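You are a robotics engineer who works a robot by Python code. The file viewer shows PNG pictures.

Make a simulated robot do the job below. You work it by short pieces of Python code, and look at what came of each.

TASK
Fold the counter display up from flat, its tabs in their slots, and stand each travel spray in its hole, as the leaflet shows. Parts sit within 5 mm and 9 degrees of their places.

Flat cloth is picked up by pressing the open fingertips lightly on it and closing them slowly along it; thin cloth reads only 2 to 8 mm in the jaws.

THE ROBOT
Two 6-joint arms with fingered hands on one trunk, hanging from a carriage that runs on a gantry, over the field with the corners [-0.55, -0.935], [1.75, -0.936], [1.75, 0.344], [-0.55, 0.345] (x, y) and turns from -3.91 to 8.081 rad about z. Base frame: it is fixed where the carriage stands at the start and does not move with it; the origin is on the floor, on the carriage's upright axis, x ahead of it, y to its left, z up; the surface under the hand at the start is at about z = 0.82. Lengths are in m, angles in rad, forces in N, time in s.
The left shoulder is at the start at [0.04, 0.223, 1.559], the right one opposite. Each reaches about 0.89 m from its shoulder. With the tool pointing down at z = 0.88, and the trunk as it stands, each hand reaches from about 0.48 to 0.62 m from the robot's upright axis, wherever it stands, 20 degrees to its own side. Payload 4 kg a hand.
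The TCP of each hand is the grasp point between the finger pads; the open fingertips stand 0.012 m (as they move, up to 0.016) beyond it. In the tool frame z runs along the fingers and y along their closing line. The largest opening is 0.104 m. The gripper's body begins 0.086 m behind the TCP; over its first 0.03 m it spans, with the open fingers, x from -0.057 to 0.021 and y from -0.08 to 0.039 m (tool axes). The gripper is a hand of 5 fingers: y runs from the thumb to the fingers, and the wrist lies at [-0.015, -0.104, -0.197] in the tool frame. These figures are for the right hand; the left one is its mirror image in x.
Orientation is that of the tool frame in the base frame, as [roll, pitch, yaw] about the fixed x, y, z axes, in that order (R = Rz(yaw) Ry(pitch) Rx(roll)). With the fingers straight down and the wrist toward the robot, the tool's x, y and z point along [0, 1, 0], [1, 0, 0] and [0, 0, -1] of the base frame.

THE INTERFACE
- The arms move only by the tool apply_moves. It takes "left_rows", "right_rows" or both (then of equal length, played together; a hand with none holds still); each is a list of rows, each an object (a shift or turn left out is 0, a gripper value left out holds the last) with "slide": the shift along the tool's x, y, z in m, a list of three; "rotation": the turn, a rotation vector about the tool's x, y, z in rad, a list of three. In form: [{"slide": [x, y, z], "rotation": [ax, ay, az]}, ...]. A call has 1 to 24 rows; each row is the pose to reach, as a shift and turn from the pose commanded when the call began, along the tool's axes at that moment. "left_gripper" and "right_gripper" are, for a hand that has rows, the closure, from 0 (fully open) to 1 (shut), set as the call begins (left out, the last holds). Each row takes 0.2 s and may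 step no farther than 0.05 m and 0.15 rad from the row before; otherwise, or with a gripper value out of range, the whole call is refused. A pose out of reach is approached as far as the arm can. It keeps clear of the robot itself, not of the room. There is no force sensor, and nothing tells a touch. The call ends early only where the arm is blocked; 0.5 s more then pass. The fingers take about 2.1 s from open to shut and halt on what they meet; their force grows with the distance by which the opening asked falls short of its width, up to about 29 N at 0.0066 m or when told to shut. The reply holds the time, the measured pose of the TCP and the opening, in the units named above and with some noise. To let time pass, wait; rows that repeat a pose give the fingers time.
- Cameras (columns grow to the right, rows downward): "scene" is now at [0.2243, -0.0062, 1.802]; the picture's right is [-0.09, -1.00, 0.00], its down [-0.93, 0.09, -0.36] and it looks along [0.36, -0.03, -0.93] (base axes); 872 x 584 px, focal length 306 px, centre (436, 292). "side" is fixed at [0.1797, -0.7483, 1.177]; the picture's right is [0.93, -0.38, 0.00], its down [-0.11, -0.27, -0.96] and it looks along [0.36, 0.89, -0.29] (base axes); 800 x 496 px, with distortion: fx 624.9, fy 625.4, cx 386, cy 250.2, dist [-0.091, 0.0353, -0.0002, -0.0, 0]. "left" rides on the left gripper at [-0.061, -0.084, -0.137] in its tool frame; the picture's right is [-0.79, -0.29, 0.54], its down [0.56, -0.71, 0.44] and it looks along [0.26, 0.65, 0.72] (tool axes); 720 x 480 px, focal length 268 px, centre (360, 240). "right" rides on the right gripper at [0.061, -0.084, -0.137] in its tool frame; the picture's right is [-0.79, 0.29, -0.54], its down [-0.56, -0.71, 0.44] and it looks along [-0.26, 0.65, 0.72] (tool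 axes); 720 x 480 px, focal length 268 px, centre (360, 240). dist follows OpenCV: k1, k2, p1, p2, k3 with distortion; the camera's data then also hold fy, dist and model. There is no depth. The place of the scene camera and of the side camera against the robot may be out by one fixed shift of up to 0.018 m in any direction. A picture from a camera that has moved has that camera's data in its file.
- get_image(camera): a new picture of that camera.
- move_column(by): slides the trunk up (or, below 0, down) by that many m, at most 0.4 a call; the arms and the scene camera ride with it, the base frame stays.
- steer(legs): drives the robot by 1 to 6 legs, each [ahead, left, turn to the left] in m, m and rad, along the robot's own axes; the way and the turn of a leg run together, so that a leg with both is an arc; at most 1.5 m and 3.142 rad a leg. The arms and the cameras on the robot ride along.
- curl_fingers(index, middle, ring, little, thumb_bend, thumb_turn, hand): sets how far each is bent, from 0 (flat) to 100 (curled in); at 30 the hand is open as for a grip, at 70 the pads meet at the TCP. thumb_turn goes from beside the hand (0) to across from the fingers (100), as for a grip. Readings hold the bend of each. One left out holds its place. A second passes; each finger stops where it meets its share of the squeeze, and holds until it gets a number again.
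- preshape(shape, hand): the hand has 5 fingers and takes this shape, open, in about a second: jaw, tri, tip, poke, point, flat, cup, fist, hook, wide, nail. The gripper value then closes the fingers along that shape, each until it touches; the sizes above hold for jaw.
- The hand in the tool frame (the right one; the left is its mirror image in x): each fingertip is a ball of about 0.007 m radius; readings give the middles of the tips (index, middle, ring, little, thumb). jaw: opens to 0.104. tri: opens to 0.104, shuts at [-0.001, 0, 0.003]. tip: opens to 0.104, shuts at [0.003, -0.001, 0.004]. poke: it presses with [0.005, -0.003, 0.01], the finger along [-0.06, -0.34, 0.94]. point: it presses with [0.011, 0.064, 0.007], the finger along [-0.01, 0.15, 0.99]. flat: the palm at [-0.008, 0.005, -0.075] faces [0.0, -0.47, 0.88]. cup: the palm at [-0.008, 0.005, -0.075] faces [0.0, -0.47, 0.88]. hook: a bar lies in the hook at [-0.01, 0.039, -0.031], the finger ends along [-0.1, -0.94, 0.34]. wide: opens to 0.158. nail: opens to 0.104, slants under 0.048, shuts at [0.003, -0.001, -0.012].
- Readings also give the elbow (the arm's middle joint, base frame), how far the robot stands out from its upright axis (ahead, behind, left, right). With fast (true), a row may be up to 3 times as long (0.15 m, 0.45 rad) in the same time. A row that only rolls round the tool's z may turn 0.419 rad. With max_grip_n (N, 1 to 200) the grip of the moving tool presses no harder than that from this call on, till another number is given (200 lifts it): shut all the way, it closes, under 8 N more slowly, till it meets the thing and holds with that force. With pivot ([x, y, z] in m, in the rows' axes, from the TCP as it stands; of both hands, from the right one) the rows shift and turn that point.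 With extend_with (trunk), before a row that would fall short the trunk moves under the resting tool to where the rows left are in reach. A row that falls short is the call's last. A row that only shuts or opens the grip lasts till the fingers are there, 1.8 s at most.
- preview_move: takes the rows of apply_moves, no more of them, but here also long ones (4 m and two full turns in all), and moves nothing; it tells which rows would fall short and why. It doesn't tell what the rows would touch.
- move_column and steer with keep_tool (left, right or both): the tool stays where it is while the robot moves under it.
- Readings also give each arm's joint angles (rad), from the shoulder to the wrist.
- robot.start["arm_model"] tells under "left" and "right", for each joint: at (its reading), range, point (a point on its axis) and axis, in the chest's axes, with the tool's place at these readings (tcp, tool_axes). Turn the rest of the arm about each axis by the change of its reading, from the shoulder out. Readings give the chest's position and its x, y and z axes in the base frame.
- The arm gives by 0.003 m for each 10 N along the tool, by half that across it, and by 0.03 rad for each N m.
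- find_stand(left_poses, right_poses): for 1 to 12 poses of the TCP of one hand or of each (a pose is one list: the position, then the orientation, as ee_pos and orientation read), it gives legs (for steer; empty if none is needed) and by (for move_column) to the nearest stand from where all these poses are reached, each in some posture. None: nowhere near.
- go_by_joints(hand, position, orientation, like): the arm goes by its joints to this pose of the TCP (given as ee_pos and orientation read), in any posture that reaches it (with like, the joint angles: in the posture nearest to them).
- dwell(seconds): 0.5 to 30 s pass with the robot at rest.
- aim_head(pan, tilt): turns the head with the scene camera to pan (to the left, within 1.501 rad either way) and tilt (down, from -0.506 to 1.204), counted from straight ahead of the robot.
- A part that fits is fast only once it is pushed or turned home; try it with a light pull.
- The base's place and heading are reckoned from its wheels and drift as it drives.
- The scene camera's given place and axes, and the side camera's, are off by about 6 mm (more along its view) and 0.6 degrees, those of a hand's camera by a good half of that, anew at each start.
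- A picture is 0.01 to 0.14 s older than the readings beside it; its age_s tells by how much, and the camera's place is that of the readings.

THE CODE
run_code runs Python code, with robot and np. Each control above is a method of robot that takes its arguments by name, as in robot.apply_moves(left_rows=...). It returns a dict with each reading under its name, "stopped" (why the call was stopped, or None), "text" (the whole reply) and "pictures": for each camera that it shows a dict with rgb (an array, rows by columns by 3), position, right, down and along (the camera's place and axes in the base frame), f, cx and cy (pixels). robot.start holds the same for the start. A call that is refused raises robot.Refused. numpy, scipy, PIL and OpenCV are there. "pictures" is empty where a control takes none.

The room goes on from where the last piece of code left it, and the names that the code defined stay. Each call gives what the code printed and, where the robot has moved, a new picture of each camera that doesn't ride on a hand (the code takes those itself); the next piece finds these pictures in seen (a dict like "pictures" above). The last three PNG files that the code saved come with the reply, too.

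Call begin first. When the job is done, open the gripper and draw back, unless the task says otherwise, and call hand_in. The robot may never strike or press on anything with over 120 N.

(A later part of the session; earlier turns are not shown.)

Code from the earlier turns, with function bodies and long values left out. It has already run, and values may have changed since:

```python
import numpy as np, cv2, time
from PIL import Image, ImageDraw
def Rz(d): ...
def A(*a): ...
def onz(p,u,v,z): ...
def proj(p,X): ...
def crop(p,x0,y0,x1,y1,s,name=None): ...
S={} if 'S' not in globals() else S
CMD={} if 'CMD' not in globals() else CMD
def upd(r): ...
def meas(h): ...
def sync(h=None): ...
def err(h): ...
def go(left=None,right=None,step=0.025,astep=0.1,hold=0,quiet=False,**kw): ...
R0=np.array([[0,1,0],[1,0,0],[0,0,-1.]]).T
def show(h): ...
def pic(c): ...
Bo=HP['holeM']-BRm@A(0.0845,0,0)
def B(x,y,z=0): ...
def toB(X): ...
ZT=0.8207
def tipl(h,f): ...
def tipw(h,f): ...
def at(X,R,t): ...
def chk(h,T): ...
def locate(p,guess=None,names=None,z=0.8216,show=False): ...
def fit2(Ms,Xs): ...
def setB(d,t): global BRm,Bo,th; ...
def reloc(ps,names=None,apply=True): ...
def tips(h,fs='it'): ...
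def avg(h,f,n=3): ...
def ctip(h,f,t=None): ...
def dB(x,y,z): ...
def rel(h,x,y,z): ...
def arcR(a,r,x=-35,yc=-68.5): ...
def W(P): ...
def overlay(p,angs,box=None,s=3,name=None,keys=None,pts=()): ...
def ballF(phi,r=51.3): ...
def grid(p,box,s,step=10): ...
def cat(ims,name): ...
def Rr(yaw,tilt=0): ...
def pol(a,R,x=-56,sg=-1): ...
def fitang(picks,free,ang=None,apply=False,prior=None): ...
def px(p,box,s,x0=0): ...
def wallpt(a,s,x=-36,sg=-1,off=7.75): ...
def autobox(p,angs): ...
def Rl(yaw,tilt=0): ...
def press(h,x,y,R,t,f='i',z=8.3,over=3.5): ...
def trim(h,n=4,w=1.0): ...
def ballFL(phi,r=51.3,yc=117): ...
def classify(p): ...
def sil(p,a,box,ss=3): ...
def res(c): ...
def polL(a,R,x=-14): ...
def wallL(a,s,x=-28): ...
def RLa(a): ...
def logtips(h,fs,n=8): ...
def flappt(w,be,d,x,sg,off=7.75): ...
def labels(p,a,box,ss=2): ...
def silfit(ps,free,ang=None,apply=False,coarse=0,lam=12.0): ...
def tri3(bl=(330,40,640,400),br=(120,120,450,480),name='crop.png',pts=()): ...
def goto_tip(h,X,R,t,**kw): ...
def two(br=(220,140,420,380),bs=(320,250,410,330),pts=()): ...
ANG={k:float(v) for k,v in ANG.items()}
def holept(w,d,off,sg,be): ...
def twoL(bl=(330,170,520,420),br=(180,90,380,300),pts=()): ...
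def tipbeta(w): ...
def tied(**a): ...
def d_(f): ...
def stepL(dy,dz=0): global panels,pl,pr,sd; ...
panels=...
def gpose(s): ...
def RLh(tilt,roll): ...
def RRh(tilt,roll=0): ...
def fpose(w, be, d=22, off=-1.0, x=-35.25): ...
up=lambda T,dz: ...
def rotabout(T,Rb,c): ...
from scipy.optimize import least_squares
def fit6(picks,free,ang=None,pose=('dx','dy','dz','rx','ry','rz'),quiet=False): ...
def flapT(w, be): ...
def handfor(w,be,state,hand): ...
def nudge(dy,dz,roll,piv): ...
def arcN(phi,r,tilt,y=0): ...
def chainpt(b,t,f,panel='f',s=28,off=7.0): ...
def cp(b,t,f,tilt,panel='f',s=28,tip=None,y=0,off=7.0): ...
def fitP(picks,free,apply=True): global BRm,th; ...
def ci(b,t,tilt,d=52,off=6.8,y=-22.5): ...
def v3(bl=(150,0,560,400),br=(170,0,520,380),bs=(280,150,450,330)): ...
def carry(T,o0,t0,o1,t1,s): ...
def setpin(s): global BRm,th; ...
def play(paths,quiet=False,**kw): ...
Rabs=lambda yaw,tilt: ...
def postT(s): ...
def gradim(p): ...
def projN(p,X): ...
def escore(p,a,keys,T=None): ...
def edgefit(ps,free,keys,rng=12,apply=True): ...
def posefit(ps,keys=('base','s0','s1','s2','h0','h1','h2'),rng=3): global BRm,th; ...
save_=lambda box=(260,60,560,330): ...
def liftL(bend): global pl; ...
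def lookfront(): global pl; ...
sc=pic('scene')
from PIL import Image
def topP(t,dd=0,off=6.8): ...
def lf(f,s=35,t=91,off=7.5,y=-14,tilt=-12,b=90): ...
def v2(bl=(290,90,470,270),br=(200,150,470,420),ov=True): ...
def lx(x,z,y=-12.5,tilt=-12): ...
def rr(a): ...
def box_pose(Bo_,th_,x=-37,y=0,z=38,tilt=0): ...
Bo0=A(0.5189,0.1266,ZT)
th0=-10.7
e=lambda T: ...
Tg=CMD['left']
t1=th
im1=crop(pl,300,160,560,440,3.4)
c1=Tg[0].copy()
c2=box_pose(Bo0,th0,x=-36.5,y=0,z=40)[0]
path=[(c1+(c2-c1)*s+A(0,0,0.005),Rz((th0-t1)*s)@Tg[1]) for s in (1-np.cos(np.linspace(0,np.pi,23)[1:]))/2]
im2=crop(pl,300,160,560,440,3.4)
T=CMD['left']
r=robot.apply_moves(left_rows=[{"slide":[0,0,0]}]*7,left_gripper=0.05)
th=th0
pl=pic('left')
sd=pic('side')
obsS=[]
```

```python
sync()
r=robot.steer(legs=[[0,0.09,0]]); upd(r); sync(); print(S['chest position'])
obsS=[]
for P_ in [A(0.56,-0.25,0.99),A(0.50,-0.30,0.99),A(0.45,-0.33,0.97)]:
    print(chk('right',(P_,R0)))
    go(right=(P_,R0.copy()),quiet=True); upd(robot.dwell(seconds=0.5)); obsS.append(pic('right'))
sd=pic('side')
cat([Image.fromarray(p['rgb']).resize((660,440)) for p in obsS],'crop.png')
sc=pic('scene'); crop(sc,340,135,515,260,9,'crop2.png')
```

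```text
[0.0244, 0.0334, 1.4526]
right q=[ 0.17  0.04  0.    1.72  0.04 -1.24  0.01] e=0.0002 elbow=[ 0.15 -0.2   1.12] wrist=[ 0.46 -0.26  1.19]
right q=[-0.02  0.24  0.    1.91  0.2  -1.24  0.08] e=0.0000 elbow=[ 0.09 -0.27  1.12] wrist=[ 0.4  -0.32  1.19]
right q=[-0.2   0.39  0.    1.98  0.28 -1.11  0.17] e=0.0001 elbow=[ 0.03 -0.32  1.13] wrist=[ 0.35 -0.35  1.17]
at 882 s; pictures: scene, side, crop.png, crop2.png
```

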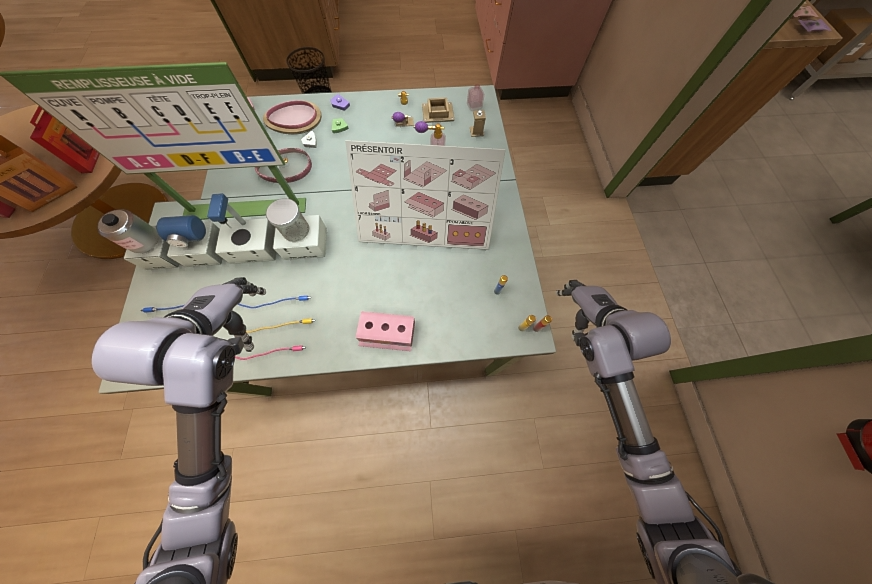

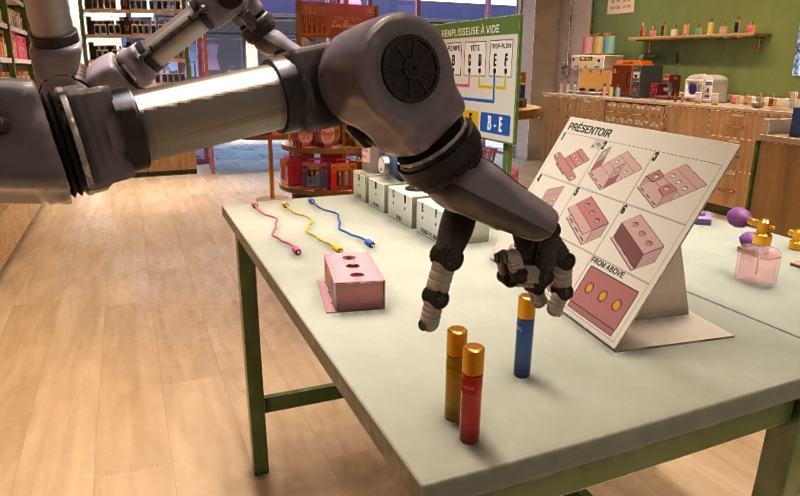

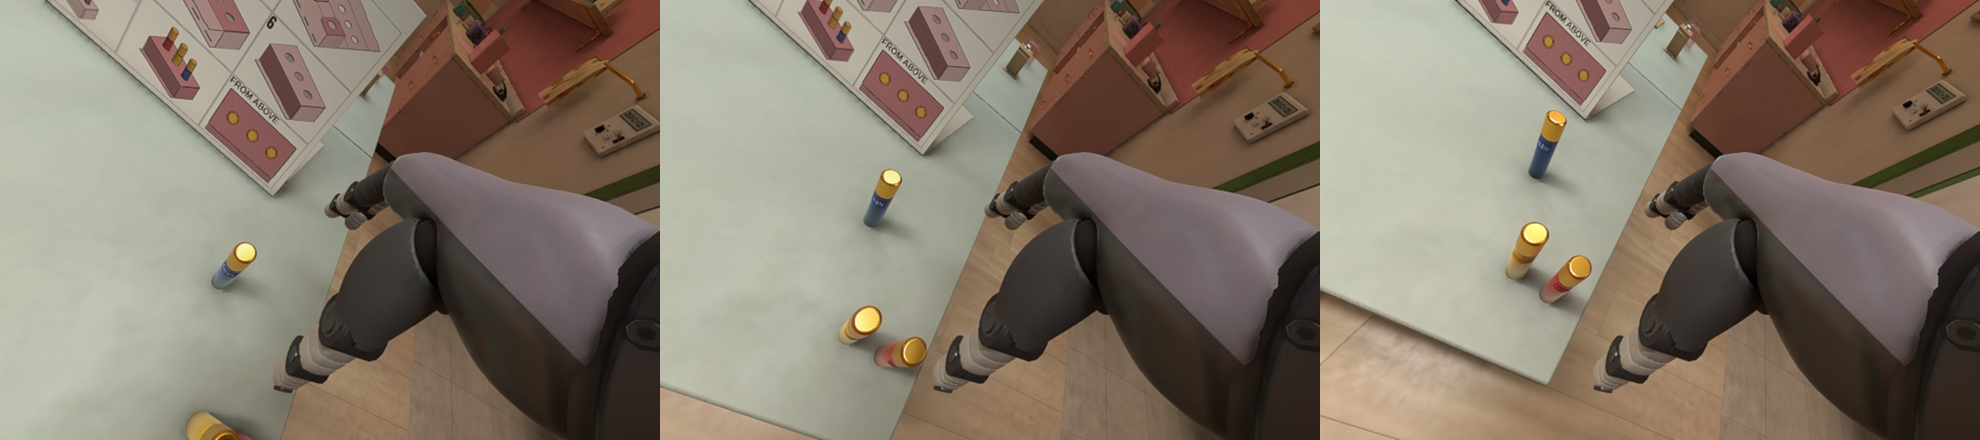

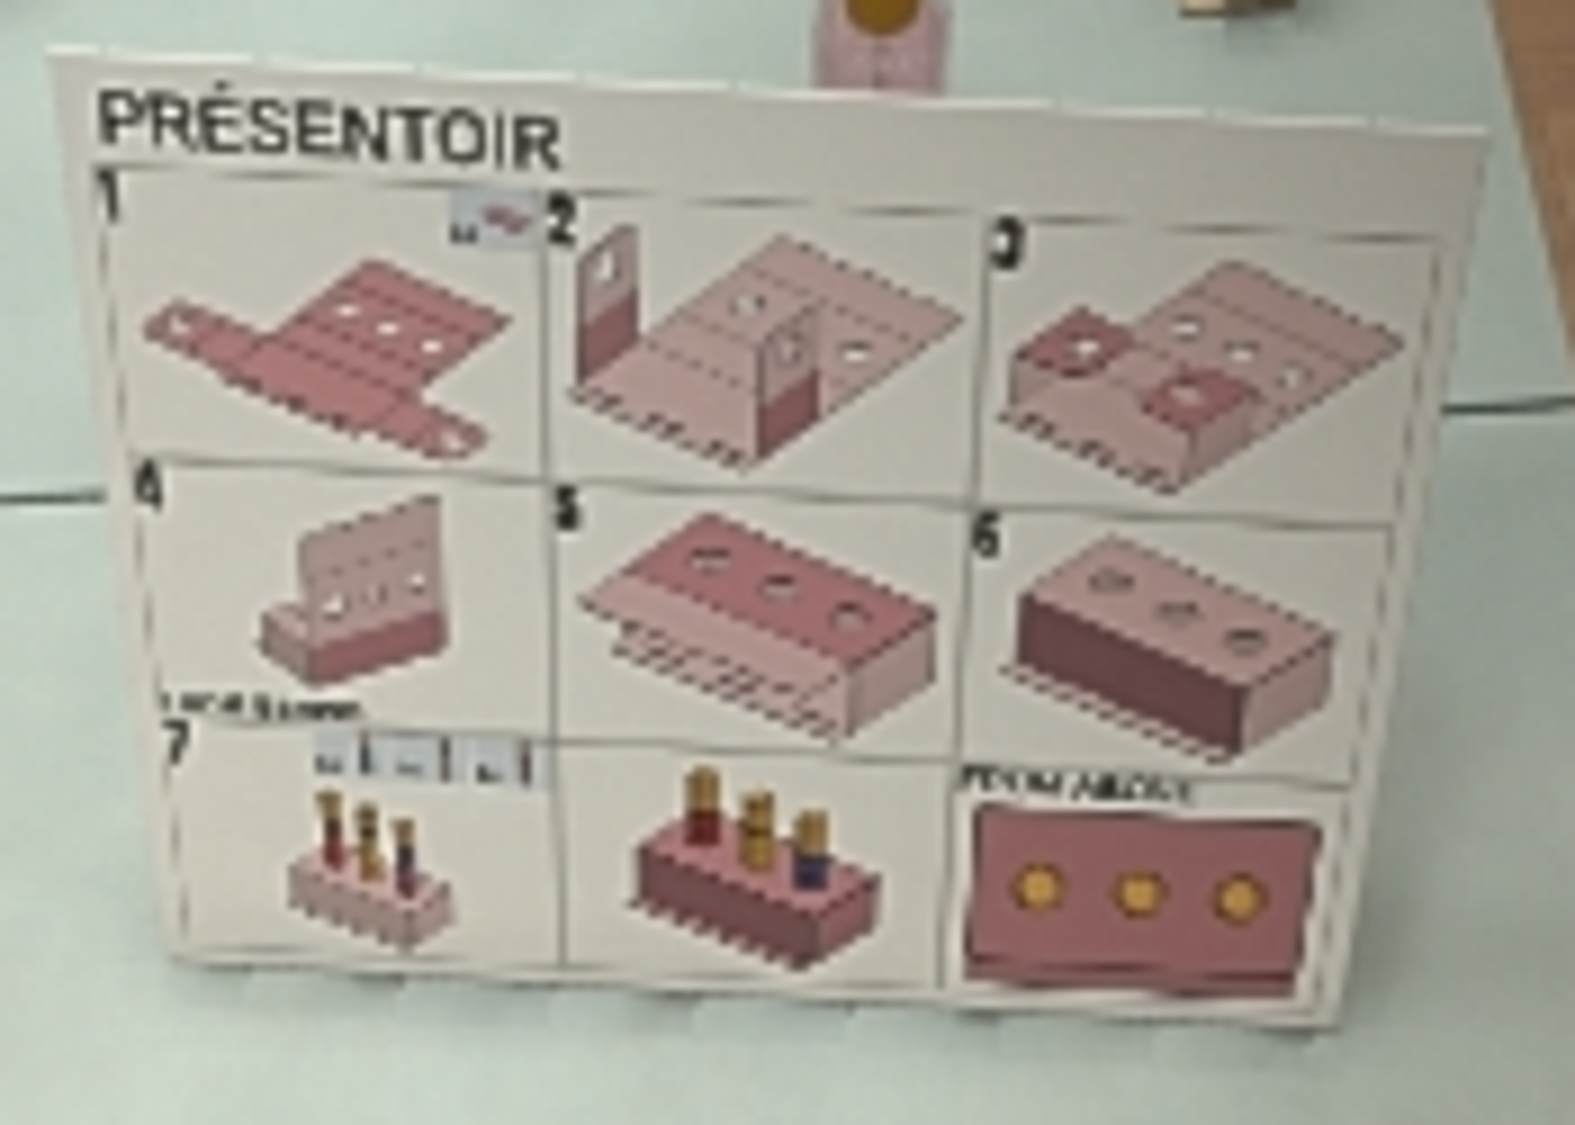

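```python
cat([crop(obsS[0],220,250,300,330,6),crop(obsS[1],200,170,280,260,6),crop(obsS[2],210,110,290,200,6)],'crop.png')
cat([crop(obsS[1],180,320,300,420,6),crop(obsS[2],190,230,310,340,6),crop(sd,430,280,550,455,4)],'crop2.png')
```

```text
at 882 s; pictures: crop.png, crop2.png
```

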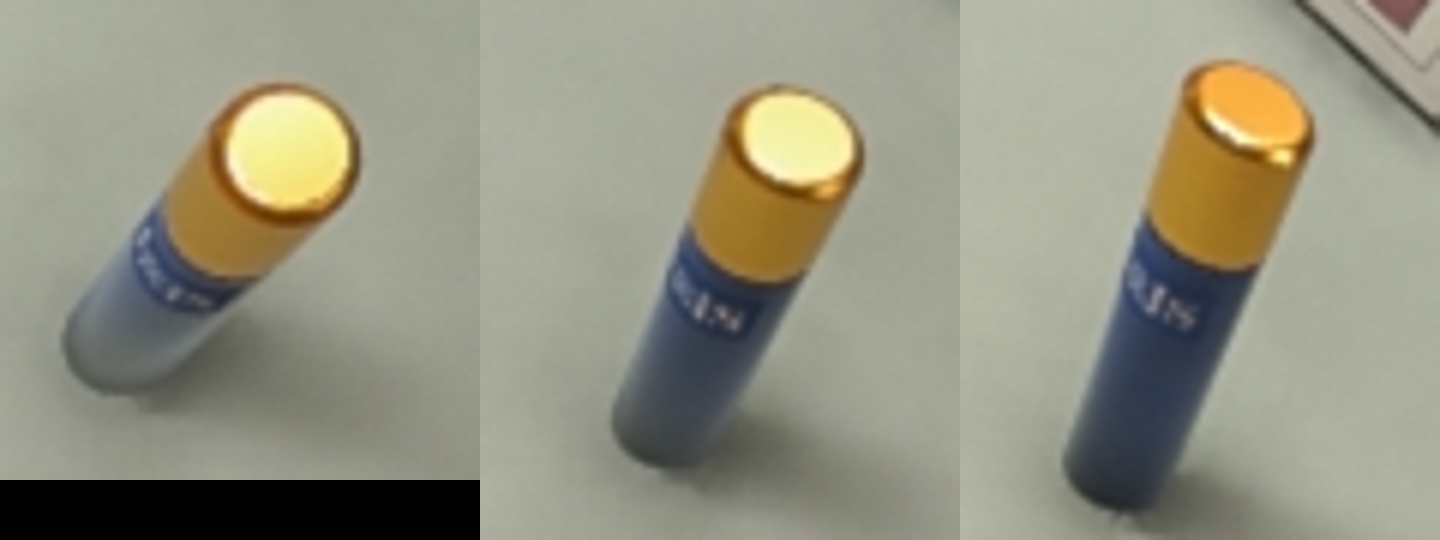

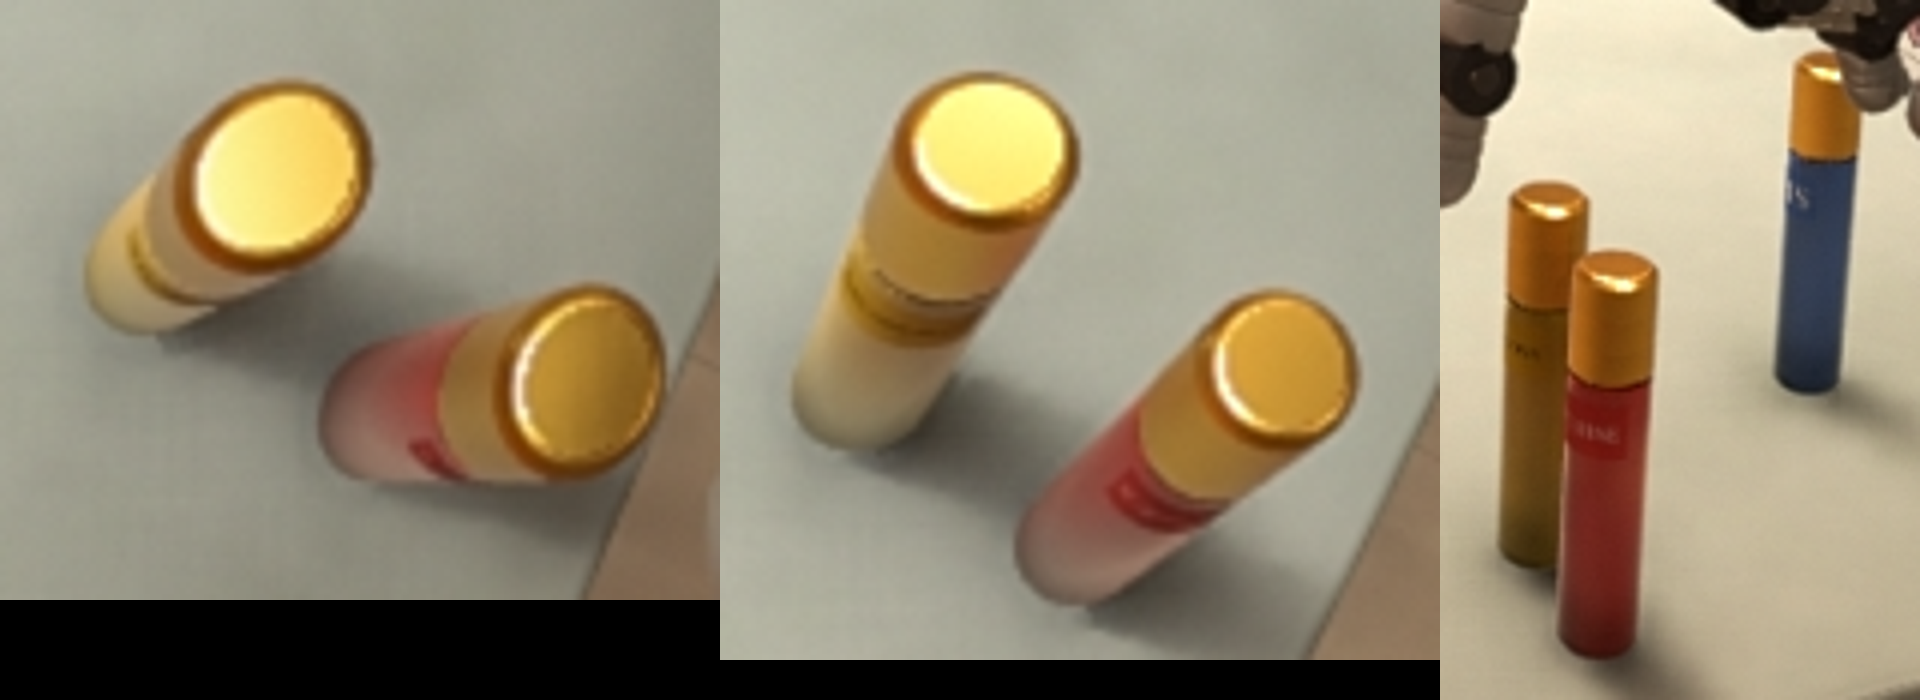

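```python
def uv(box,s,x0,u,v): return A(box[0]+(u-x0)/s-0.5,box[1]+v/s-0.5)
D={'blue':[(obsS[0],uv((220,250),6,0,289,150),uv((220,250),6,0,120,340)),(obsS[1],uv((200,170),6,480,800,137),uv((200,170),6,480,667,422)),(obsS[2],uv((210,110),6,960,1252,106),uv((210,110),6,960,1117,466))],
 'yellow':[(obsS[1],uv((180,320),6,0,278,174),uv((180,320),6,0,148,272)),(obsS[2],uv((190,230),6,720,990,148),uv((190,230),6,720,853,392))],
 'red':[(obsS[1],uv((180,320),6,0,587,380),uv((180,320),6,0,380,412)),(obsS[2],uv((190,230),6,720,1286,364),uv((190,230),6,720,1075,545))]}
SD={'yellow':uv((430,280),4,1440,1549,195),'red':uv((430,280),4,1440,1616,267),'blue':uv((430,280),4,1440,1827,65)}
P1=lambda p,X:np.array(proj(p,X)).ravel()[:2]
SP={}
for k,L in D.items():
    def res(x): return np.concatenate([np.r_[P1(p,A(x[0],x[1],x[2]))-a,0.5*(P1(p,A(x[0],x[1],ZT+0.001))-b)] for p,a,b in L])
    r=least_squares(res,[0.5,-0.25,0.92]); SP[k]=r.x
    print(k,np.round(r.x,4),np.round(r.fun,1),'side res',np.round(P1(sd,r.x)-SD[k],1))
    for p,a,b in L: print('   ',np.round(onz(p,*a,0.921),4),np.round(onz(p,*b,ZT+0.001),4))
```

```text
blue [ 0.579  -0.2048  0.9203] [-0.  -0.2  0.2  0.  -0.7  0.2 -0.1  0.2  0.6 -0.1  0.3  0.2] side res [-0.4 -2.1]
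    [ 0.5785 -0.2049  0.921 ] [ 0.5788 -0.2044  0.8217]
    [ 0.5791 -0.2053  0.921 ] [ 0.5794 -0.2047  0.8217]
    [ 0.5776 -0.2048  0.921 ] [ 0.579  -0.2041  0.8217]
yellow [ 0.4579 -0.2585  0.9199] [-0.7  0.5  0.7 -0.2  0.2 -0.4  0.8 -0.2] side res [-2.3 -1.1]
    [ 0.4581 -0.2586  0.921 ] [ 0.4572 -0.2576  0.8217]
    [ 0.4571 -0.2587  0.921 ] [ 0.4569 -0.2576  0.8217]
red [ 0.4529 -0.3006  0.921 ] [-0.2  0.2  0.4  0.3 -0.  -0.3  0.5 -0.1] side res [-2.6 -2.8]
    [ 0.4531 -0.3007  0.921 ] [ 0.4531 -0.2997  0.8217]
    [ 0.4528 -0.3008  0.921 ] [ 0.4524 -0.3     0.8217]
at 882 s; pictures: none, as the robot has not moved
```

```python
def gp(k,z,yaw=0):
    R=Rz(yaw)@R0; return (A(SP[k][0],SP[k][1],z)-R@A(-0.0012,0.0012,0),R)
def grip(h,v,n=8,**kw):
    r=robot.apply_moves(**{h+'_rows':[{"slide":[0,0,0]}]*n,h+'_gripper':v},**kw); upd(r); return r
def cyl(p,c,a,box,s,L=0.0995,r=0.010,im=None,col=(0,200,255)):
    im=im or crop(p,*box,s); d=ImageDraw.Draw(im); a=a/np.linalg.norm(a); e1=np.cross(a,[1,0,0]); e1/=np.linalg.norm(e1); e2=np.cross(a,e1)
    for l in (0,L):
        X=np.array([c+a*l+r*(np.cos(k)*e1+np.sin(k)*e2) for k in np.linspace(0,2*np.pi,33)])
        d.line([((u-box[0]+0.5)*s,(v-box[1]+0.5)*s) for u,v in proj(p,X)],fill=col,width=1)
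    return im
go(right=gp('red',0.955),quiet=True); grip('right',0.52,max_grip_n=6)
go(right=gp('red',0.935),quiet=True,step=0.01); upd(robot.dwell(seconds=0.6)); show('right'); print(err('right'))
pr=pic('right'); sd=pic('side')
c=A(SP['red'][0],SP['red'][1],ZT)
cat([cyl(pr,c,A(0,0,1),(240,180,440,400),4.4),cyl(sd,c,A(0,0,1),(400,260,550,460),4.8)],'crop.png')
```

```text
right tri [51.0, 51.0, 95.0, 96.0, 50.0, 100.0] 0.0497 [[7.5, 32.4, 4.1], [-10.2, 32.1, 2.8], [-25.4, -8.4, -54.9], [-42.0, -10.2, -61.7], [0.4, -32.1, 2.4]]
(array([0.1507, 0.0196, 0.6   ]), array([-0.1148, -0.2057, -0.1027]))
at 890 s; pictures: scene, side, crop.png
```

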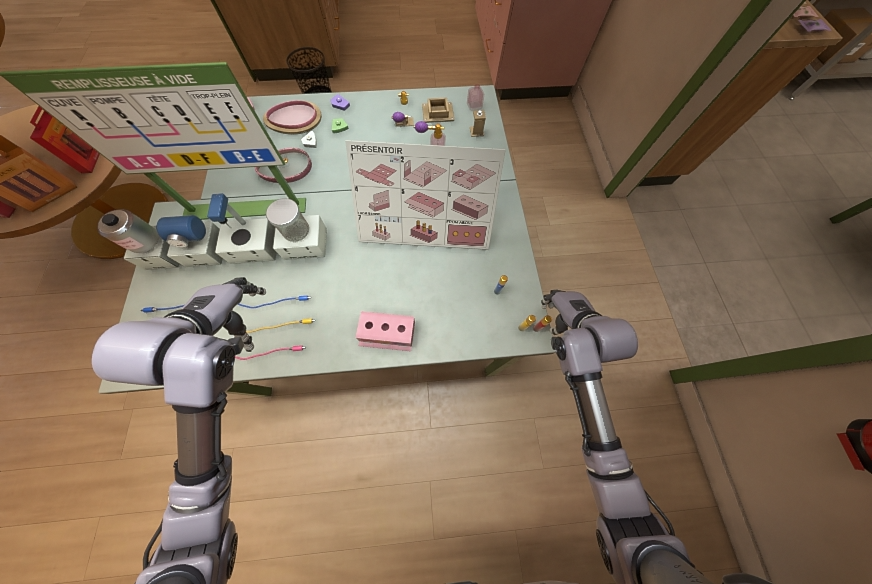

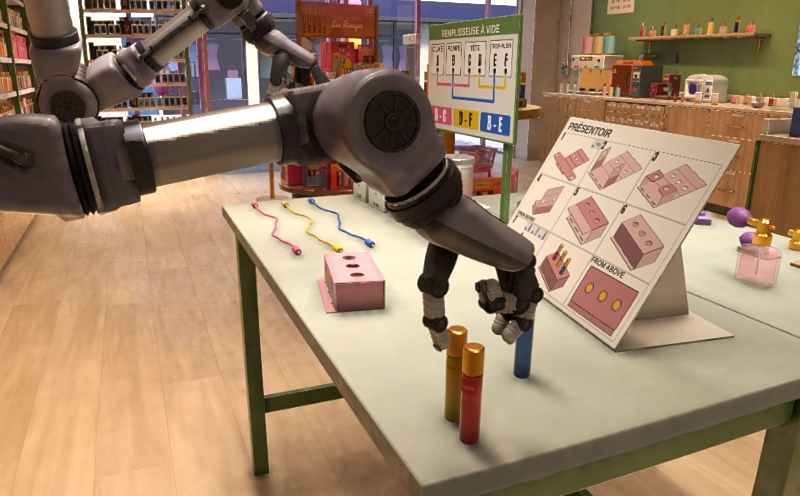

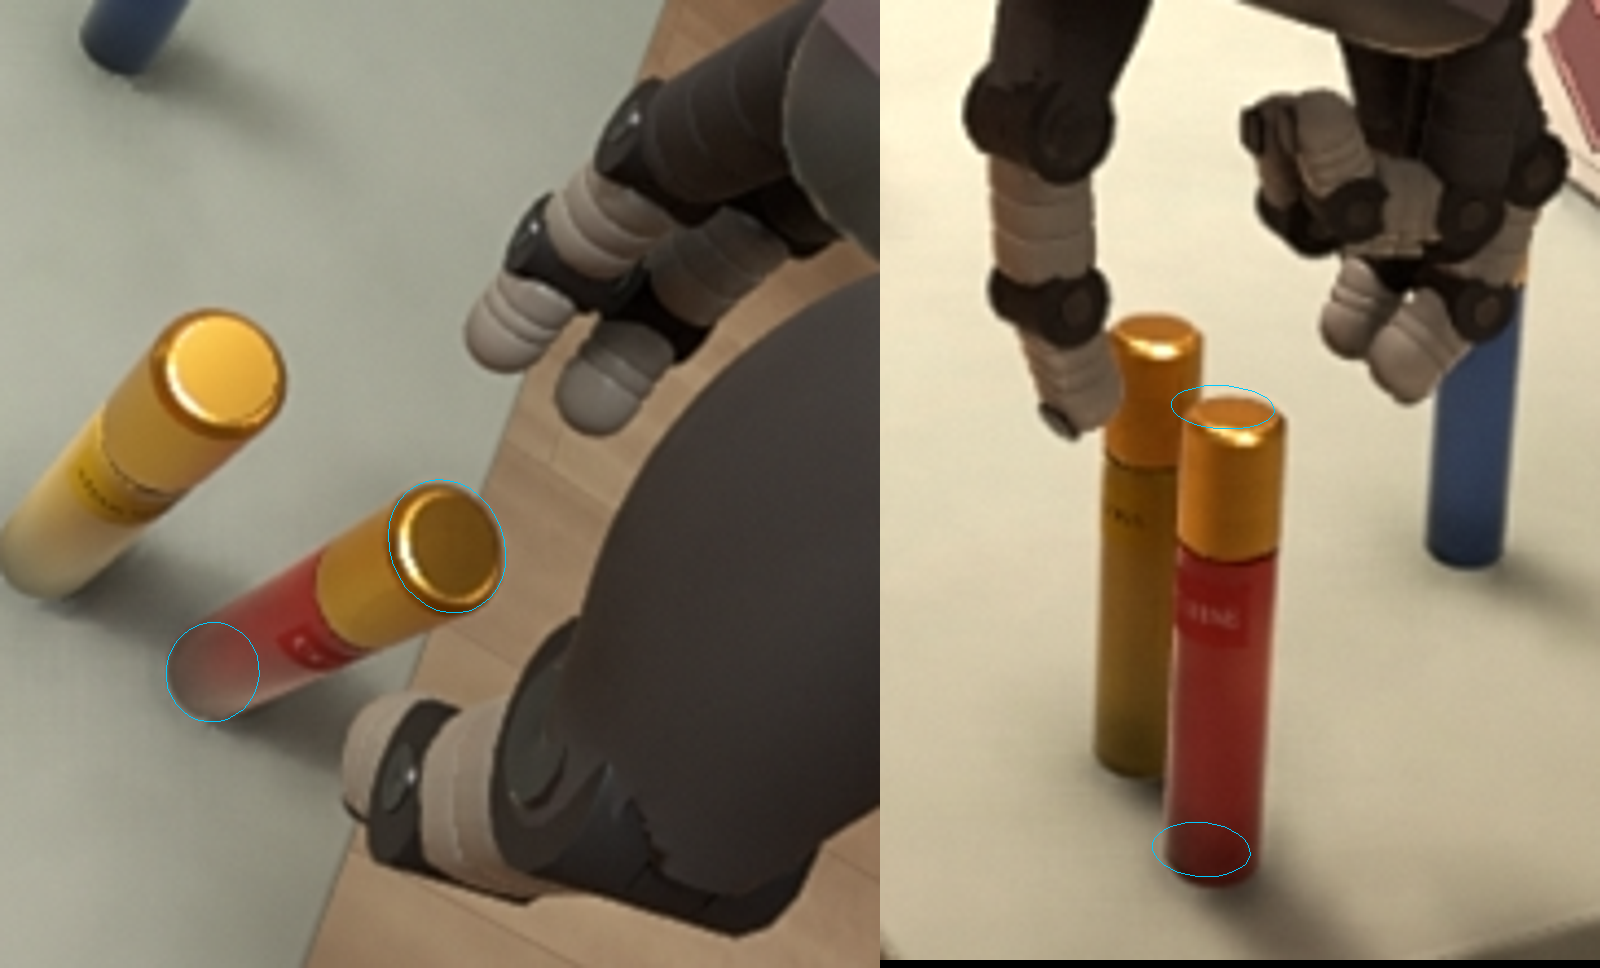

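```python
go(right=gp('red',0.909),quiet=True,step=0.008); upd(robot.dwell(seconds=0.5)); print(err('right'))
grip('right',0.72,n=5,max_grip_n=5); upd(robot.dwell(seconds=0.5)); show('right')
pr=pic('right'); sd=pic('side')
cat([cyl(pr,c,A(0,0,1),(240,180,440,400),4.4),cyl(sd,c,A(0,0,1),(400,260,550,460),4.8)],'crop.png')
for f in 'imt': print(f,np.round((tipw('right',f)-c)*1000,1))
```

```text
(array([-0.1493,  1.0196,  0.4   ]), array([-0.1148, -0.2057, -0.1027]))
right tri [59.0, 59.0, 95.0, 96.0, 58.0, 100.0] 0.0303 [[7.1, 20.2, 3.6], [-10.1, 22.5, 4.0], [-26.3, -6.3, -54.4], [-42.0, -10.2, -61.7], [0.0, -22.3, 3.2]]
i [19.   9.3 85.2]
m [21.2 -7.9 84.8]
t [-23.5   2.3  85.4]
at 894 s; pictures: scene, side, crop.png
```

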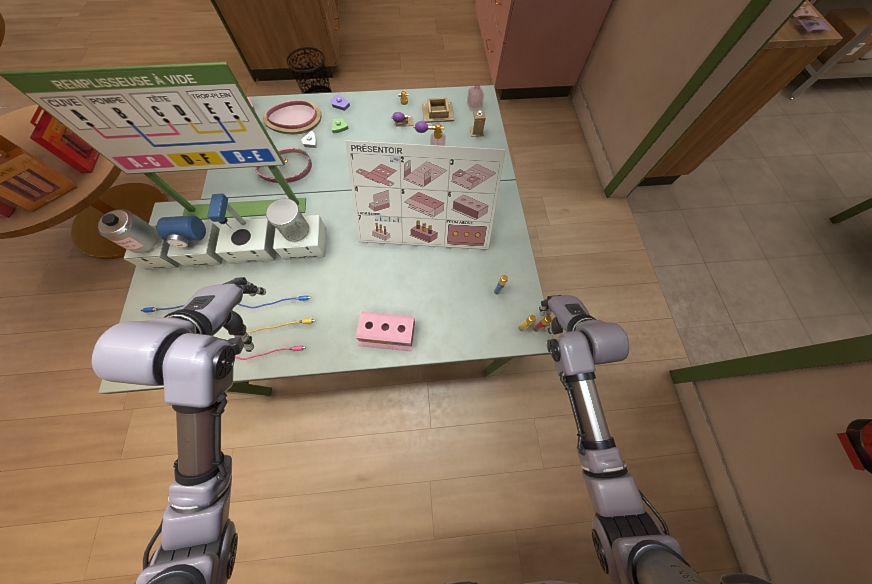

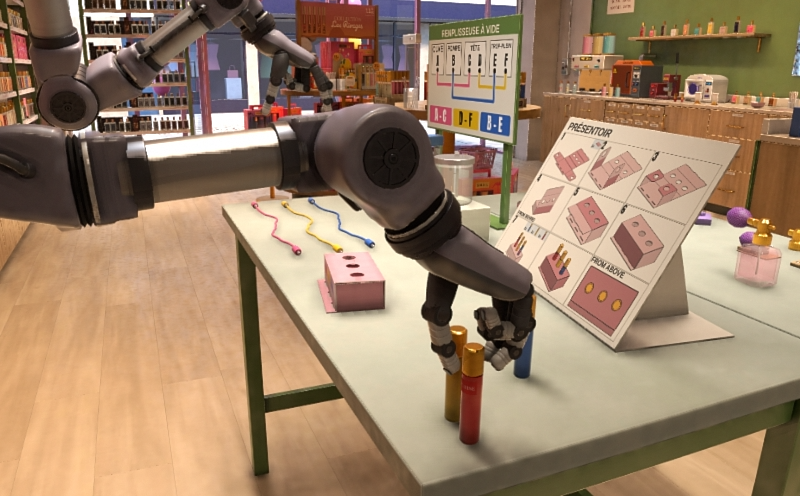

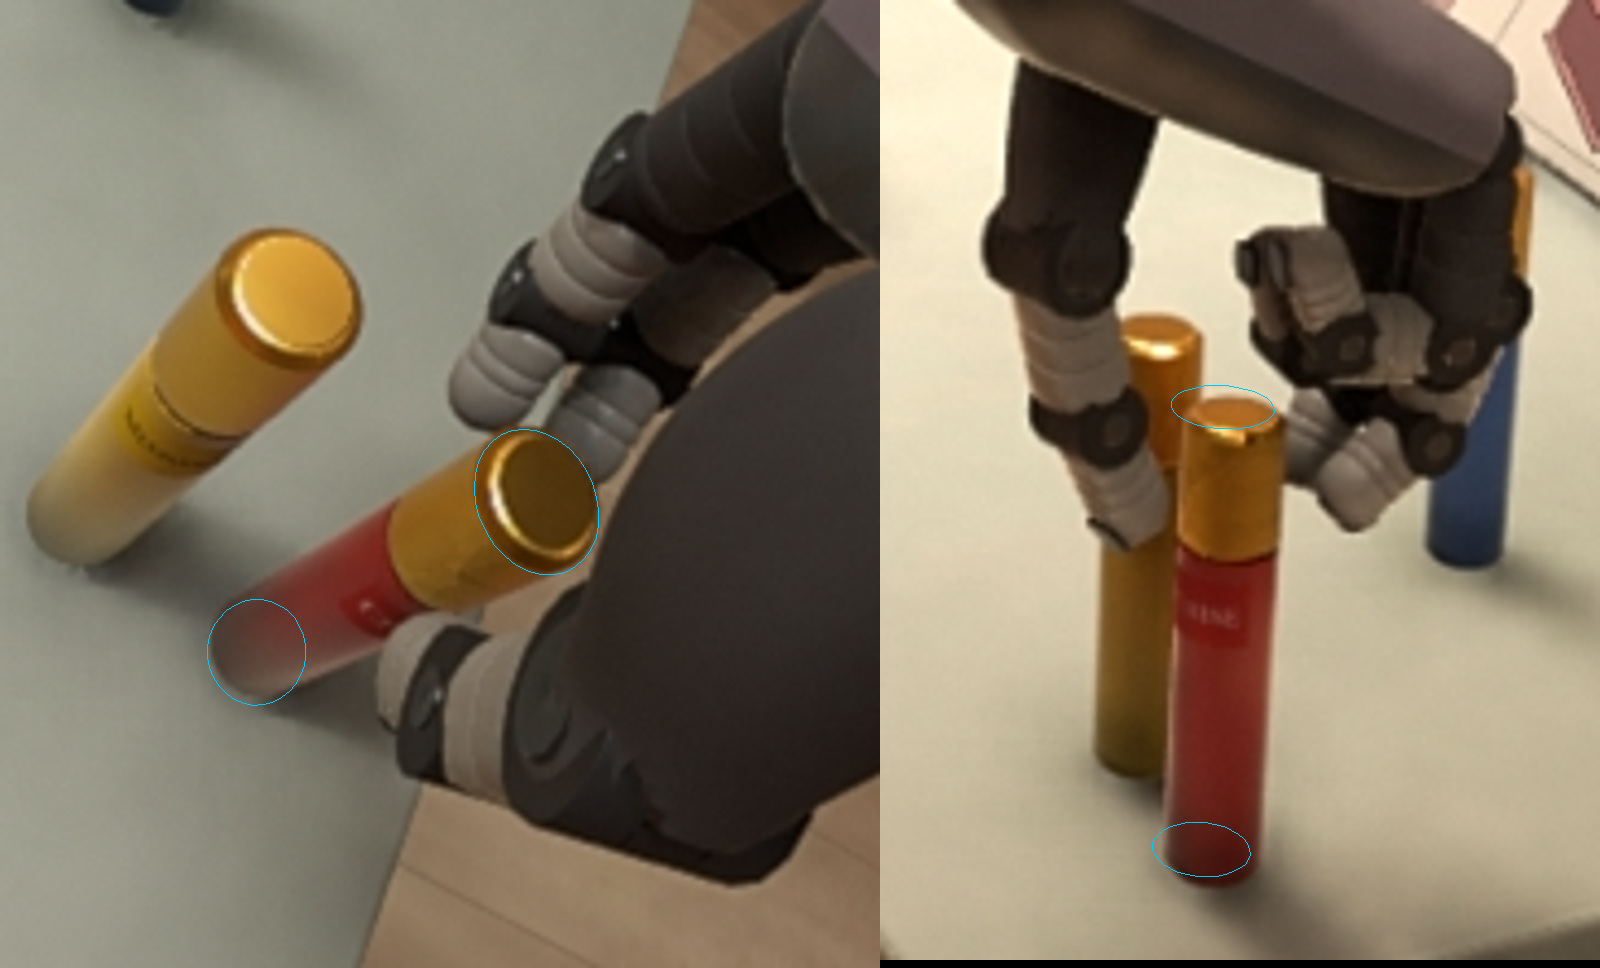

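```python
T=CMD['right']; go(right=(T[0]+A(0.0003,-0.0012,0),T[1]),quiet=True)
grip('right',0.90,n=8,max_grip_n=5); upd(robot.dwell(seconds=1.0)); show('right')
pr=pic('right'); sd=pic('side')
im=[cyl(pr,c,A(0,0,1),(270,240,400,360),3.8),cyl(sd,c,A(0,0,1),(420,310,530,455),4)]
for f in 'imt': print(f,np.round((tipw('right',f)-c)*1000,1))
Tgrab=meas('right')
go(right=up(CMD['right'],0.012),quiet=True,step=0.003); upd(robot.dwell(seconds=0.8)); show('right')
pr=pic('right'); sd=pic('side'); c2=c+meas('right')[0]-Tgrab[0]
cat(im+[cyl(pr,c2,A(0,0,1),(270,240,400,360),3.8),cyl(sd,c2,A(0,0,1),(420,300,530,445),4)],'crop.png')
```

```text
right tri [65.0, 66.0, 100.0, 100.0, 63.0, 100.0] 0.0161 [[7.0, 14.2, 3.9], [-10.1, 13.7, 2.9], [-27.4, -5.8, -63.2], [-42.9, -8.9, -68.2], [0.0, -16.1, 2.6]]
i [13.1  8.8 84.5]
m [12.5 -8.3 85.6]
t [-17.2   1.8  85.7]
right tri [65.0, 66.0, 100.0, 100.0, 63.0, 100.0] 0.016 [[7.0, 14.2, 3.9], [-10.1, 13.7, 2.9], [-27.4, -5.8, -63.2], [-42.9, -8.9, -68.2], [0.0, -16.1, 2.6]]
at 900 s; pictures: scene, side, crop.png
```

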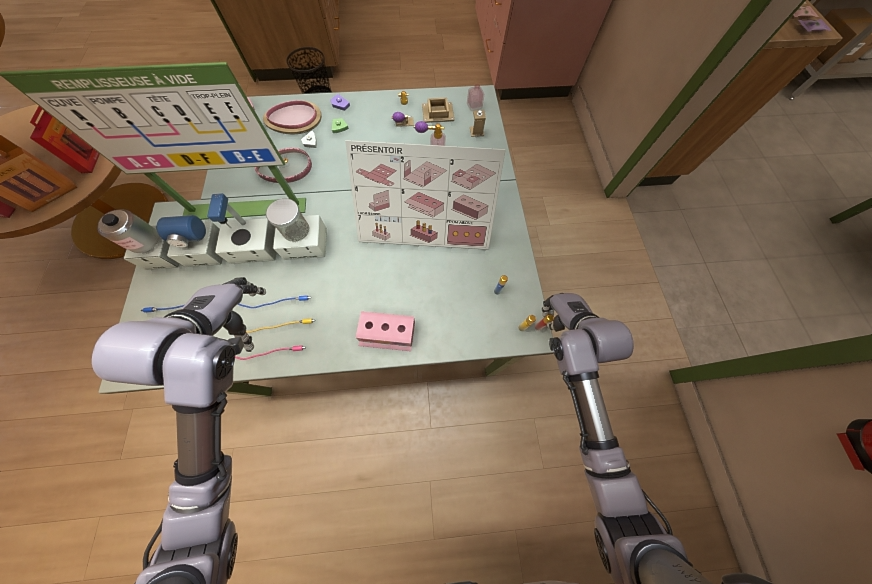

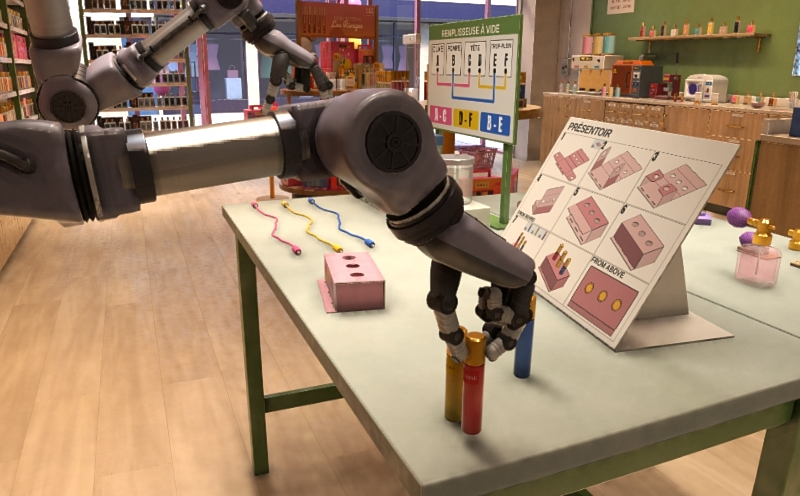

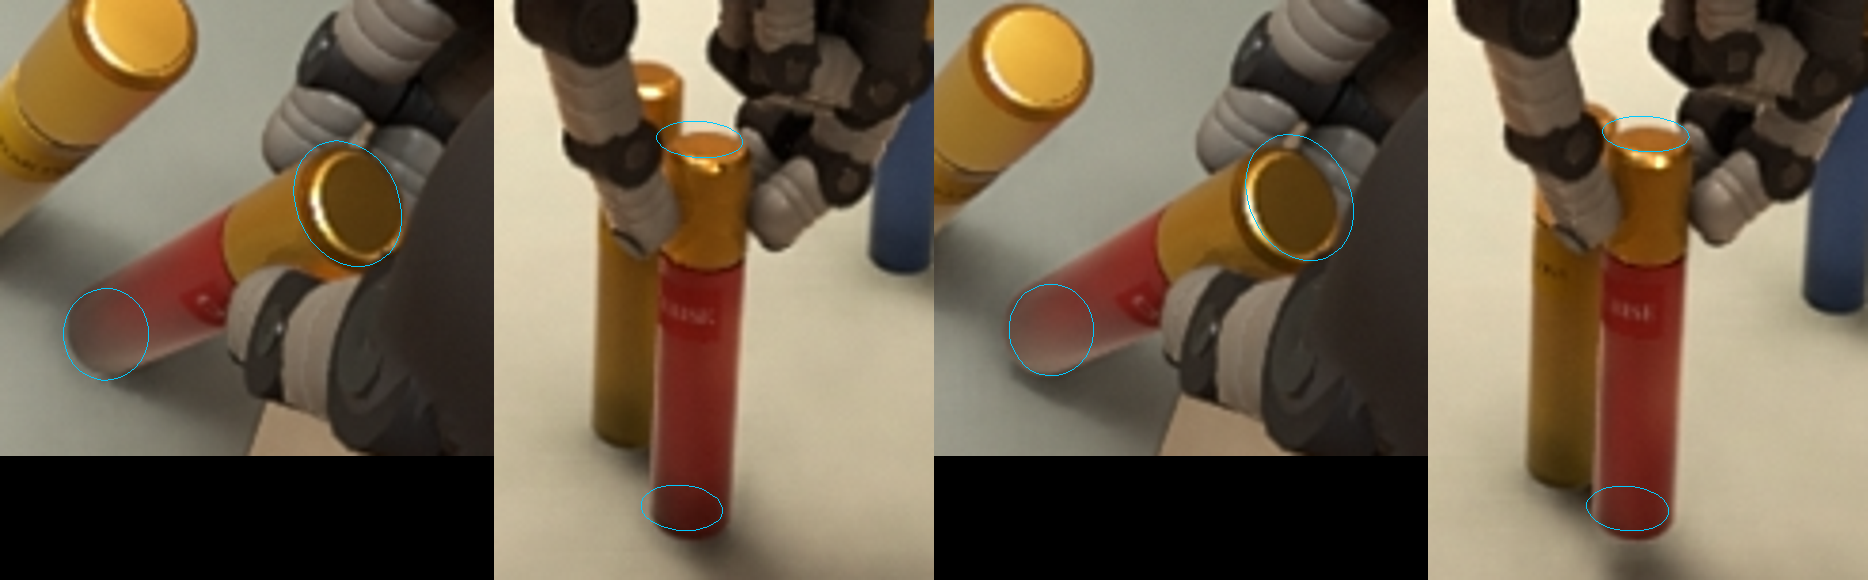

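```python
prG=pr; 
go(right=up(CMD['right'],0.05),quiet=True,step=0.012)
go(right=(A(0.47,-0.30,1.04),R0.copy()),quiet=True,step=0.02)
r=robot.steer(legs=[[0,0.28,0],[0,0,np.radians(17)]]); upd(r); sync(); print(r['stopped'],S['chest position'],S['chest axes'][0],meas('right')[0],meas('left')[0],S['right_grip_width'])
def hole(i): return B(*np.mean(panels(**ANG)['h%d'%i],0))
def ip(i,zb,dx=0,dy=0):
    R=Rz(th)@R0; H=hole(i); return (A(H[0],H[1],ZT+zb/1000+0.0885)+dB(dx,dy,0)-R@A(-0.0012,0.0012,0),R)
for i in range(3): print(np.round(hole(i),4),chk('right',ip(i,70)),chk('right',ip(i,0)))
```

```text
None [0.0238, 0.3181, 1.452] [0.9547, 0.2974, 0.0] [0.5502 0.1324 1.0394] [0.3414 0.7614 1.098 ] 0.016
[0.4922 0.1774 0.8689] right q=[-0.18 -0.2   0.    2.01 -0.45 -1.22  0.42] e=0.0000 elbow=[0.08 0.17 1.11] wrist=[0.39 0.18 1.18] right q=[-0.21 -0.15  0.    1.8  -0.47 -1.01  0.54] e=0.0000 elbow=[0.07 0.15 1.11] wrist=[0.39 0.18 1.11]
[0.4838 0.1332 0.8689] right q=[-0.25 -0.03  0.    2.08 -0.32 -1.24  0.48] e=0.0001 elbow=[0.07 0.11 1.11] wrist=[0.38 0.14 1.18] right q=[-0.27 -0.02  0.    1.86 -0.35 -1.02  0.58] e=0.0000 elbow=[0.06 0.11 1.11] wrist=[0.38 0.14 1.11]
[0.4754 0.089  0.8689] right q=[-0.34  0.16  0.    2.12 -0.2  -1.23  0.6 ] e=0.0000 elbow=[0.06 0.04 1.12] wrist=[0.37 0.1  1.18] right q=[-0.35  0.13  0.    1.9  -0.25 -1.    0.64] e=0.0000 elbow=[0.06 0.05 1.12] wrist=[0.37 0.1  1.11]
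at 905 s; pictures: scene, side
```

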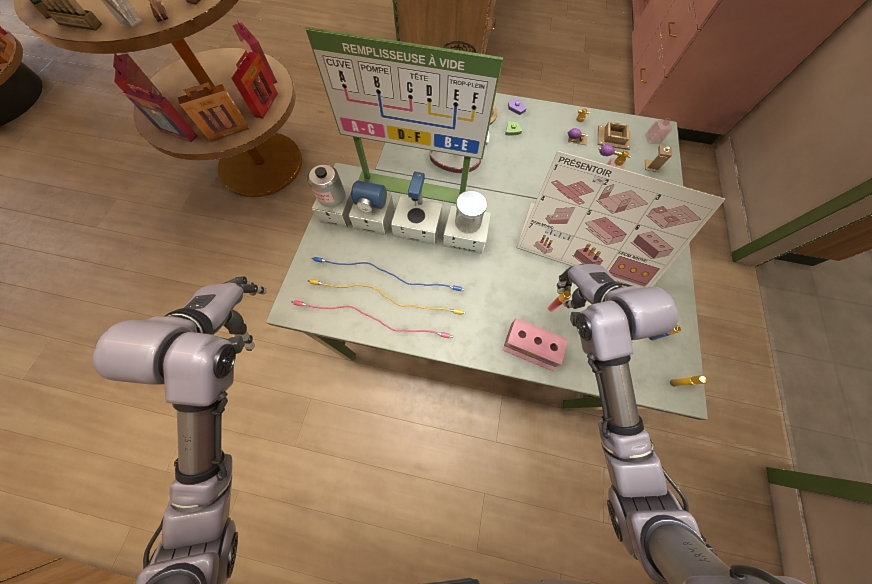

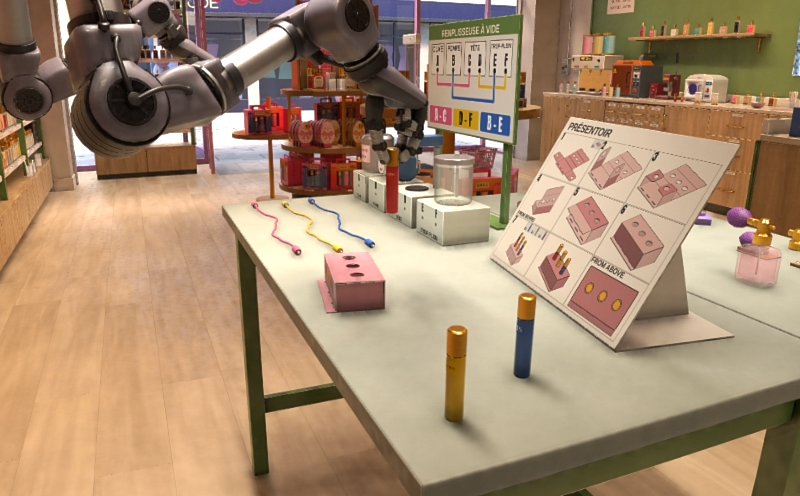

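```python
r=robot.steer(legs=[[0,0,np.radians(5)]]); upd(r); sync()
print(chk('right',ip(0,75)))
go(right=ip(0,100),quiet=True,step=0.015,astep=0.06)
go(right=ip(0,73),quiet=True,step=0.008); upd(robot.dwell(seconds=0.6))
print(err('right'),S['right_grip_width'])
pr=pic('right'); sd=pic('side')
cat([overlay(pr,ANG,box=(190,200,430,440),s=4,keys=['top','h0','h1','h2','base']),crop(pr,190,200,430,440,4)],'crop.png')
crop(sd,300,150,420,330,5.5,'crop2.png')
```

```text
right q=[-0.25 -0.09  0.    2.08 -0.42 -1.27  0.53] e=0.0000 elbow=[0.08 0.14 1.11] wrist=[0.39 0.18 1.18]
(array([-0.9   ,  2.9485,  2.2   ]), array([-0.1307,  0.2342, -0.0029])) 0.0146
at 911 s; pictures: scene, side, crop.png, crop2.png
```

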